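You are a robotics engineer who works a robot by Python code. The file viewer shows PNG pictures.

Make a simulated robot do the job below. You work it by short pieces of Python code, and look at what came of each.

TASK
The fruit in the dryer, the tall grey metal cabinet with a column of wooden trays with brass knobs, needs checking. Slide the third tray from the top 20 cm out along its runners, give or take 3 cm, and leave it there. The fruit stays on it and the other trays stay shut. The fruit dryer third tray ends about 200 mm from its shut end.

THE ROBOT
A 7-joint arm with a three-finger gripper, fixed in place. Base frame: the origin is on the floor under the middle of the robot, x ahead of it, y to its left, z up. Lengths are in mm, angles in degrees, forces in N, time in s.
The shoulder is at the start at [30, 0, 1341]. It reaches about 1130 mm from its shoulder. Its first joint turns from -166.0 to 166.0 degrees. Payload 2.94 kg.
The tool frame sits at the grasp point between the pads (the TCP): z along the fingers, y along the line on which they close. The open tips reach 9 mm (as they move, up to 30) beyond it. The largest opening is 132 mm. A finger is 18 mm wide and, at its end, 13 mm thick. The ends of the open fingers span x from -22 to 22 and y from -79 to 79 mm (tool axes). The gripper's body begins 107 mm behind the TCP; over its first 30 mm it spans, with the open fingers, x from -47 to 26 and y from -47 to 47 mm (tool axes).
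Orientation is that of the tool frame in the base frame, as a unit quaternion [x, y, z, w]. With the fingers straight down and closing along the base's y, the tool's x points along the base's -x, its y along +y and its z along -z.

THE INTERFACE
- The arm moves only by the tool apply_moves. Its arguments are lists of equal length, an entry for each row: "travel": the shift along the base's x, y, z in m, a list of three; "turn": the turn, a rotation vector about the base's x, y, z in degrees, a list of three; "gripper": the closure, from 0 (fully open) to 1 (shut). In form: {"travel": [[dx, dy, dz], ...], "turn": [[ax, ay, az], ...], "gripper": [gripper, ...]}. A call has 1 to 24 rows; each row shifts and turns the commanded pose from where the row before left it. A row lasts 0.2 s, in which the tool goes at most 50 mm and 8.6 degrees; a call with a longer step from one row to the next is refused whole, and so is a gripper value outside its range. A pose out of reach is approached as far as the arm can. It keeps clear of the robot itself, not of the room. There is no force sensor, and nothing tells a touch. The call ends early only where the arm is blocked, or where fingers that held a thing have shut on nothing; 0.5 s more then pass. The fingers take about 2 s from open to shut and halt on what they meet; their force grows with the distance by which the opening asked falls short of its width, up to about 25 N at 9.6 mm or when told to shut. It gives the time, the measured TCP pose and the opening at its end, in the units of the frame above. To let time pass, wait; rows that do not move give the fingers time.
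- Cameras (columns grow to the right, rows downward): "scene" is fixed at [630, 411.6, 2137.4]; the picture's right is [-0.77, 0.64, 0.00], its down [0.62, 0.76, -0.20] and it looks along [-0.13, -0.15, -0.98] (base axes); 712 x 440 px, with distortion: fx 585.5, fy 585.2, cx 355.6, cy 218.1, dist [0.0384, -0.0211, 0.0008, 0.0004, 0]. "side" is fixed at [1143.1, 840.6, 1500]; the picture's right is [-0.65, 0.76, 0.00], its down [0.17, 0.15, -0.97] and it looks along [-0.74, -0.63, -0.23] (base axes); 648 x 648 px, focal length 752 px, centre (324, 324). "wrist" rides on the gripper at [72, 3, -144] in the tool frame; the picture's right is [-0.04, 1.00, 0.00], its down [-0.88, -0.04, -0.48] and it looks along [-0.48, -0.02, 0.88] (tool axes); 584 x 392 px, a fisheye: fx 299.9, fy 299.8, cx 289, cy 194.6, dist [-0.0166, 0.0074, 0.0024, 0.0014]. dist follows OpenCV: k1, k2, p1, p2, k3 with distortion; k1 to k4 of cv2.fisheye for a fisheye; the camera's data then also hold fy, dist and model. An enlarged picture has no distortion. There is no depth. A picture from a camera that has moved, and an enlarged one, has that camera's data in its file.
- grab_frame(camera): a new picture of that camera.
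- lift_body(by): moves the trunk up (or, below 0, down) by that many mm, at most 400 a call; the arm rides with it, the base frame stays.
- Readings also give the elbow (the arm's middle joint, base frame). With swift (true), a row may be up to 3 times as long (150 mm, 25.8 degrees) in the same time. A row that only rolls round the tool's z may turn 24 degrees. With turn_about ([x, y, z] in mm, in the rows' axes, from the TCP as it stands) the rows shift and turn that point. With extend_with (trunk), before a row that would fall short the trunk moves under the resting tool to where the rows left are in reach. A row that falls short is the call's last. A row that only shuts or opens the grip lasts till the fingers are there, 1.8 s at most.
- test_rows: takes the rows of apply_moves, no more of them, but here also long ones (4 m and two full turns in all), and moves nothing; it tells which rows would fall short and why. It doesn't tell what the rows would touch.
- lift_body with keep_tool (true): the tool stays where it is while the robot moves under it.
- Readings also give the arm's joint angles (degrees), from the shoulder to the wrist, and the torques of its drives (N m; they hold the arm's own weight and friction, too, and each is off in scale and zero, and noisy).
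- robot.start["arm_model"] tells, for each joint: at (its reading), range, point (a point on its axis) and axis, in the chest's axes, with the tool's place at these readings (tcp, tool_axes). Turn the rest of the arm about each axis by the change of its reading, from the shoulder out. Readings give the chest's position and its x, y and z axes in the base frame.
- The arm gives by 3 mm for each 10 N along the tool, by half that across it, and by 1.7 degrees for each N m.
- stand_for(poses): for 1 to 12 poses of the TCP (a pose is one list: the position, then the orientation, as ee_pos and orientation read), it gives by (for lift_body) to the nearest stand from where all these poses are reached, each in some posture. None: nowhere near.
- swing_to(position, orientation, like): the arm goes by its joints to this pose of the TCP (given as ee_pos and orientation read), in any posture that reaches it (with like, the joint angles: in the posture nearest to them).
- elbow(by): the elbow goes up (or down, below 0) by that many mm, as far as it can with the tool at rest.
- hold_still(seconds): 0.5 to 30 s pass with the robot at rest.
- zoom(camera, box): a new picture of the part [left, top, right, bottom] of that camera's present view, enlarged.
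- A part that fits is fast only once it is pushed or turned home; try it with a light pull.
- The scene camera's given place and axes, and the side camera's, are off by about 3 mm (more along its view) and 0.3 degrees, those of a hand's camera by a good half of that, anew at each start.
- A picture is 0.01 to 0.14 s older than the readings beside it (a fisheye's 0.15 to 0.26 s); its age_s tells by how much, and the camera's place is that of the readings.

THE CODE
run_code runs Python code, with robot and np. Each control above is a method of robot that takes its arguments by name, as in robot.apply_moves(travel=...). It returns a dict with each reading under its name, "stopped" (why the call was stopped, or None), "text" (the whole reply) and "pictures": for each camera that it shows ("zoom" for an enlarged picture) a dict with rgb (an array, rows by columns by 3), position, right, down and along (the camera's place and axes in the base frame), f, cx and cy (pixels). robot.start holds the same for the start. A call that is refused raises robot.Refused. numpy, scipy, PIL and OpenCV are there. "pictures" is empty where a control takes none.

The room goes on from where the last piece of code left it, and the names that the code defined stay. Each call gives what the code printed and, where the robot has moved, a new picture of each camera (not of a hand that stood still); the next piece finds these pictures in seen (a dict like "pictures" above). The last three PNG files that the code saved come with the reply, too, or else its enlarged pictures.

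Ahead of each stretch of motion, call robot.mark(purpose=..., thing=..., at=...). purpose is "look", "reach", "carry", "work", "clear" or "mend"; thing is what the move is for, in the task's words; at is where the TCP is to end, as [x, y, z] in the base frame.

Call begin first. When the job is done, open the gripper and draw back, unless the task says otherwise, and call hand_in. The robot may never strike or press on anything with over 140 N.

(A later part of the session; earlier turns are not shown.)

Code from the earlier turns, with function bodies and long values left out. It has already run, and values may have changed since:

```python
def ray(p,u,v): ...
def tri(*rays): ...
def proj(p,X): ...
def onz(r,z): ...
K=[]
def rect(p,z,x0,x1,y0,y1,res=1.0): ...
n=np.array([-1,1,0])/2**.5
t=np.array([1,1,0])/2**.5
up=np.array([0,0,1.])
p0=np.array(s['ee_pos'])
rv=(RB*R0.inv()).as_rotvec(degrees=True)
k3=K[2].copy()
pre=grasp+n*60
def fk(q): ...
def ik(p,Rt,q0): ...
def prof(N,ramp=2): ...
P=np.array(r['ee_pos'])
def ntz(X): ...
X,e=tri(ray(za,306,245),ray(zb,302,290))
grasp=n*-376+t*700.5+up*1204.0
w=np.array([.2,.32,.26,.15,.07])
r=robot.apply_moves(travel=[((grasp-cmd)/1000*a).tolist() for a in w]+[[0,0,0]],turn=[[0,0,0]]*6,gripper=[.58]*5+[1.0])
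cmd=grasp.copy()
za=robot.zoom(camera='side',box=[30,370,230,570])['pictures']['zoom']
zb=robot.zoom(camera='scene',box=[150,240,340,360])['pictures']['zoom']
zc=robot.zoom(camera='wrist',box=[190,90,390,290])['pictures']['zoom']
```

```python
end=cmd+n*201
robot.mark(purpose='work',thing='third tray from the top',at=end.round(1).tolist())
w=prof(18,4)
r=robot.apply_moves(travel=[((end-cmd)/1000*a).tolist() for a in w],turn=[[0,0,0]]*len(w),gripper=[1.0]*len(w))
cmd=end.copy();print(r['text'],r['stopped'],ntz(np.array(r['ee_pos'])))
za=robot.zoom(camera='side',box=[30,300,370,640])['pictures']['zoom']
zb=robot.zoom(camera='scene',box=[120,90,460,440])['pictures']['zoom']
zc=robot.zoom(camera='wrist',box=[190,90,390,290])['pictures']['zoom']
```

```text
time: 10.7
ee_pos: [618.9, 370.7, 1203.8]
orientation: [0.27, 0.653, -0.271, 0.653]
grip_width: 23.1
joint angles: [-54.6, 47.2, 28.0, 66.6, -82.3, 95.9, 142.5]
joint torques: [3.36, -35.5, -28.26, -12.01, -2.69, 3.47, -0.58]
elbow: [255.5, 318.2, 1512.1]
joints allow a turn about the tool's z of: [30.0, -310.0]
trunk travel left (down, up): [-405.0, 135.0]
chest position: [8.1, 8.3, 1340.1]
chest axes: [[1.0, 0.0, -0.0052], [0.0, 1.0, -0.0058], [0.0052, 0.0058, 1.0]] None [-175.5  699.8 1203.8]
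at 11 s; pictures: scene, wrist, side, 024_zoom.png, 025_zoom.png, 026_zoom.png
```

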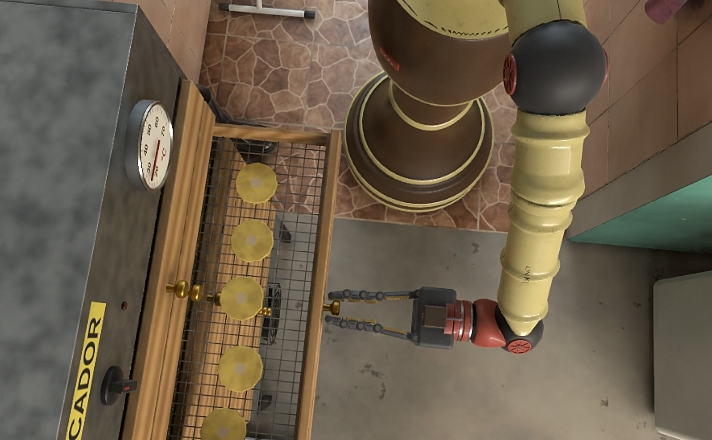

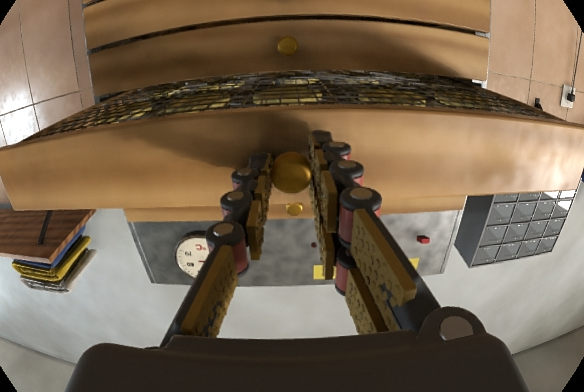

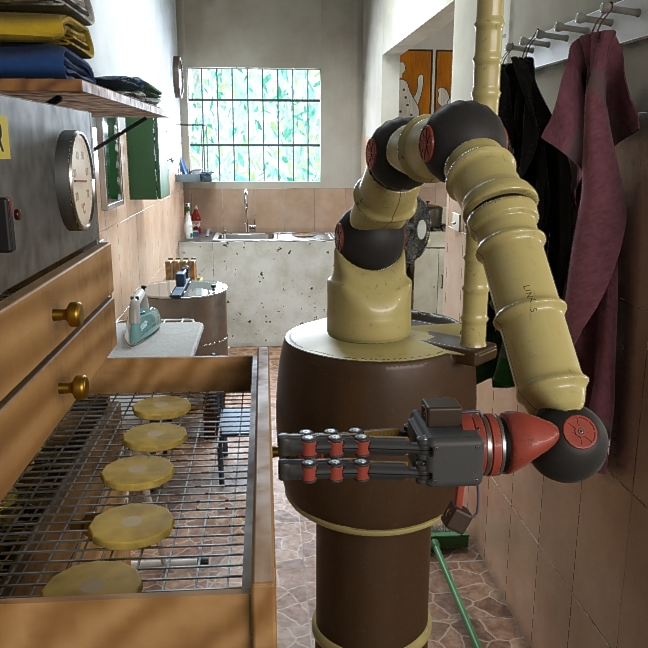

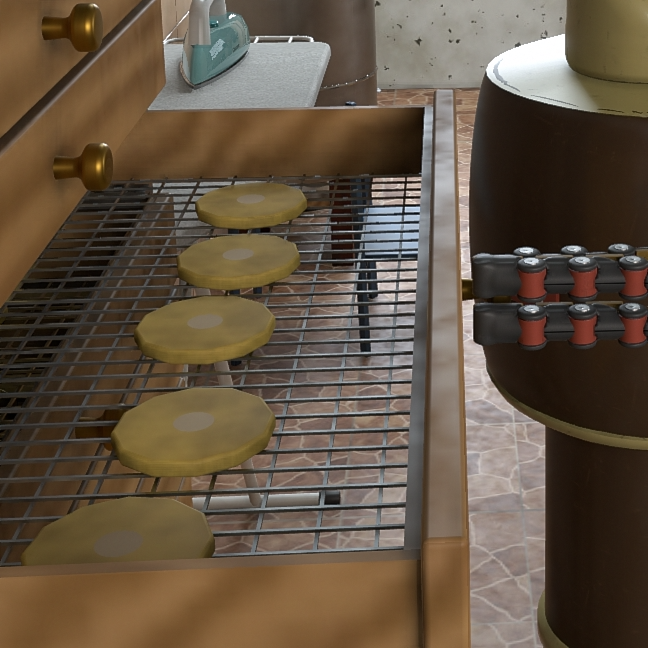

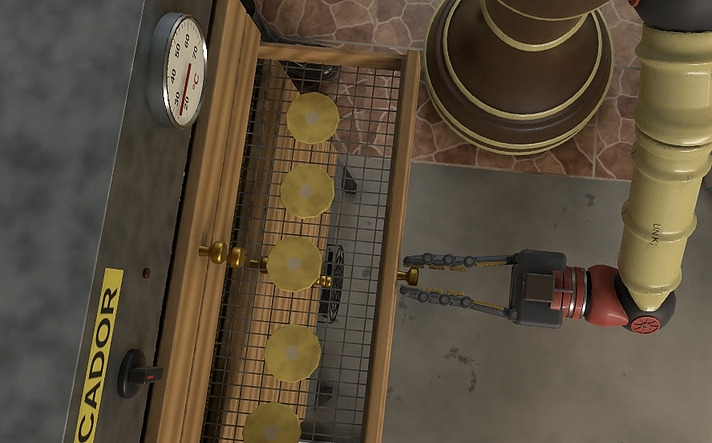

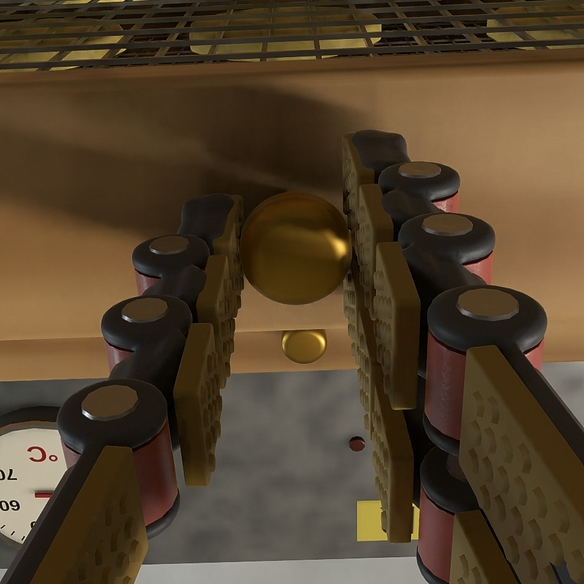

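```python
print('knob now',ntz(onz(ray(zb,413,276),1204.2)))
back=cmd+n*110
robot.mark(purpose='clear',thing='third tray from the top',at=back.round(1).tolist())
w=prof(6,2)
r=robot.apply_moves(travel=[[0,0,0]]+[((back-cmd)/1000*a).tolist() for a in w],turn=[[0,0,0]]*7,gripper=[.6,.5,.4,.3,.2,.1,0.])
cmd=back.copy();print(r['text'],r['stopped'],ntz(np.array(r['ee_pos'])))
za=robot.zoom(camera='side',box=[40,290,340,590])['pictures']['zoom']
zb=robot.zoom(camera='scene',box=[155,235,375,372])['pictures']['zoom']
```

```text
knob now [-190.1  696.5 1204.2]
time: 13.5
ee_pos: [541.2, 449.0, 1205.6]
orientation: [0.269, 0.655, -0.27, 0.652]
grip_width: 132.0
joint angles: [-63.3, 50.8, 26.0, 61.6, -76.0, 101.8, 140.1]
joint torques: [3.95, -32.86, -27.14, -11.66, -2.0, 2.09, -0.58]
elbow: [212.1, 357.9, 1492.9]
joints allow a turn about the tool's z of: [30.0, -310.0]
trunk travel left (down, up): [-405.0, 135.0]
chest position: [3.7, 7.9, 1339.5]
chest axes: [[1.0, 0.0, -0.0035], [0.0, 1.0, -0.0062], [0.0035, 0.0062, 1.0]] None [ -65.2  700.2 1205.6]
at 13 s; pictures: scene, wrist, side, 029_zoom.png, 030_zoom.png
```

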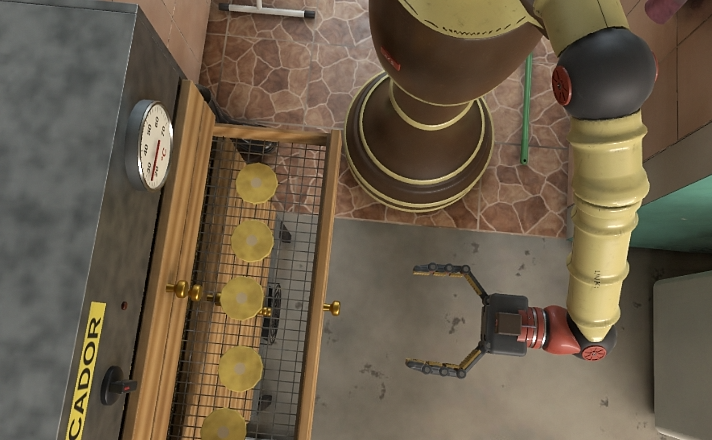

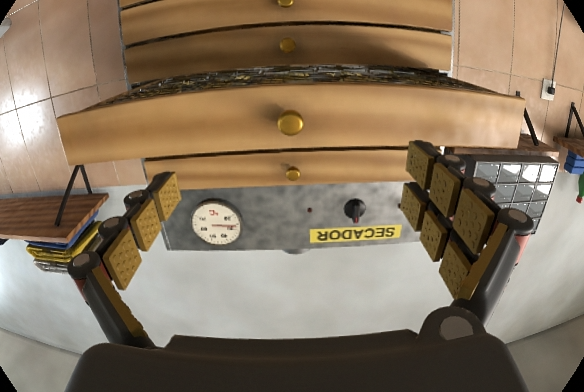

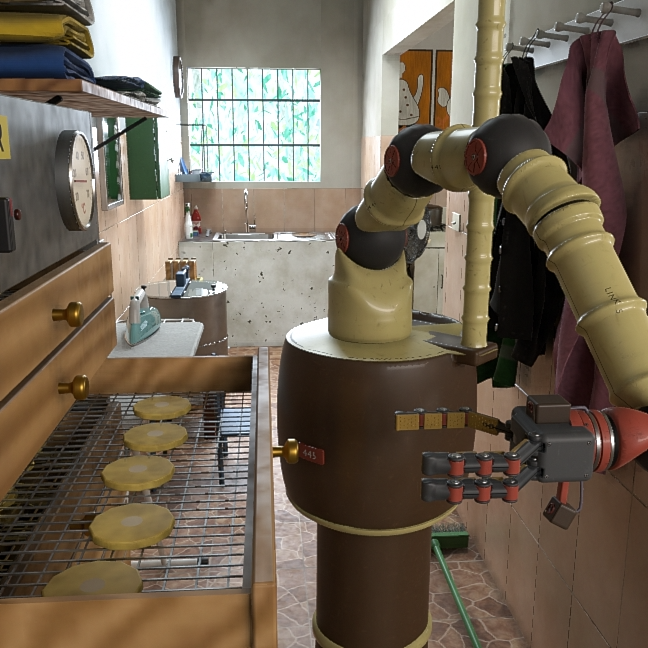

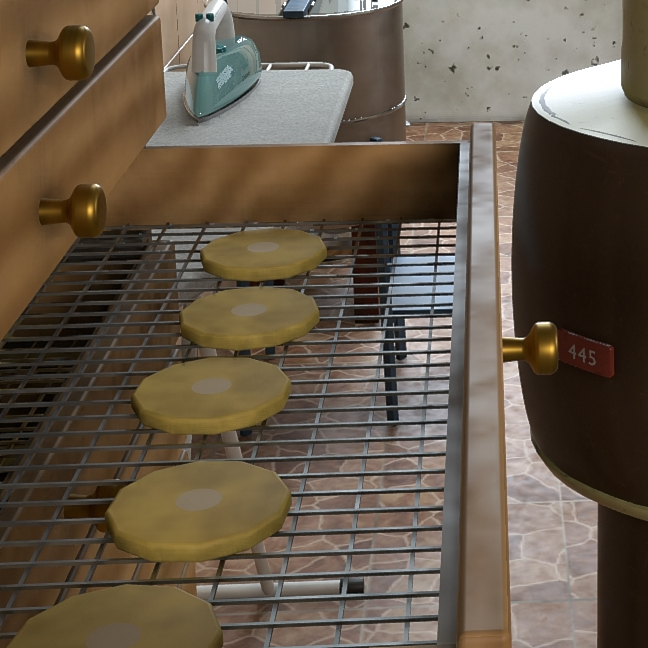

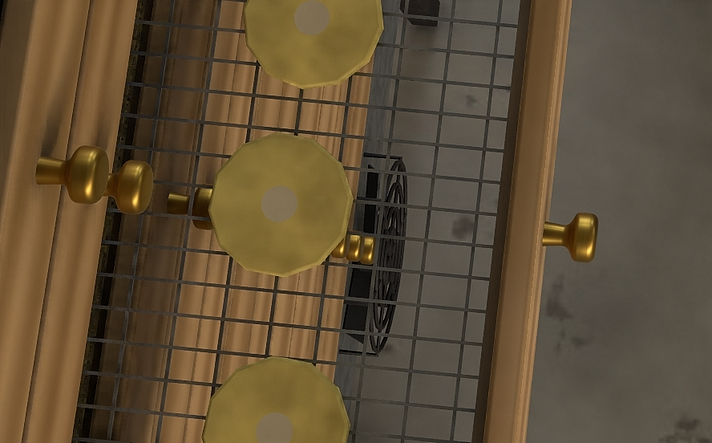

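```python
for i,(a,b) in enumerate([((76,53),(87,175)),((87,210),(133,187)),((543,348),(584,237))]):
    X,e=tri(ray(za,*a),ray(zb,*b));print(i+1,'out by',round((X-K[i])@n,1),np.round(e,1))
print('4th stem base',ntz(tri(ray(za,66,506),ray(zb,169,203))[0]))
```

```text
1 out by -0.2 [0.2 0.2]
2 out by -0.4 [0. 0.]
3 out by 201.8 [0.2 0.2]
4th stem base [-411.5  697.5 1133.1]
at 13 s; pictures: none, as the robot has not moved
```

Request:
hand_in()

```text
Handed in.
```

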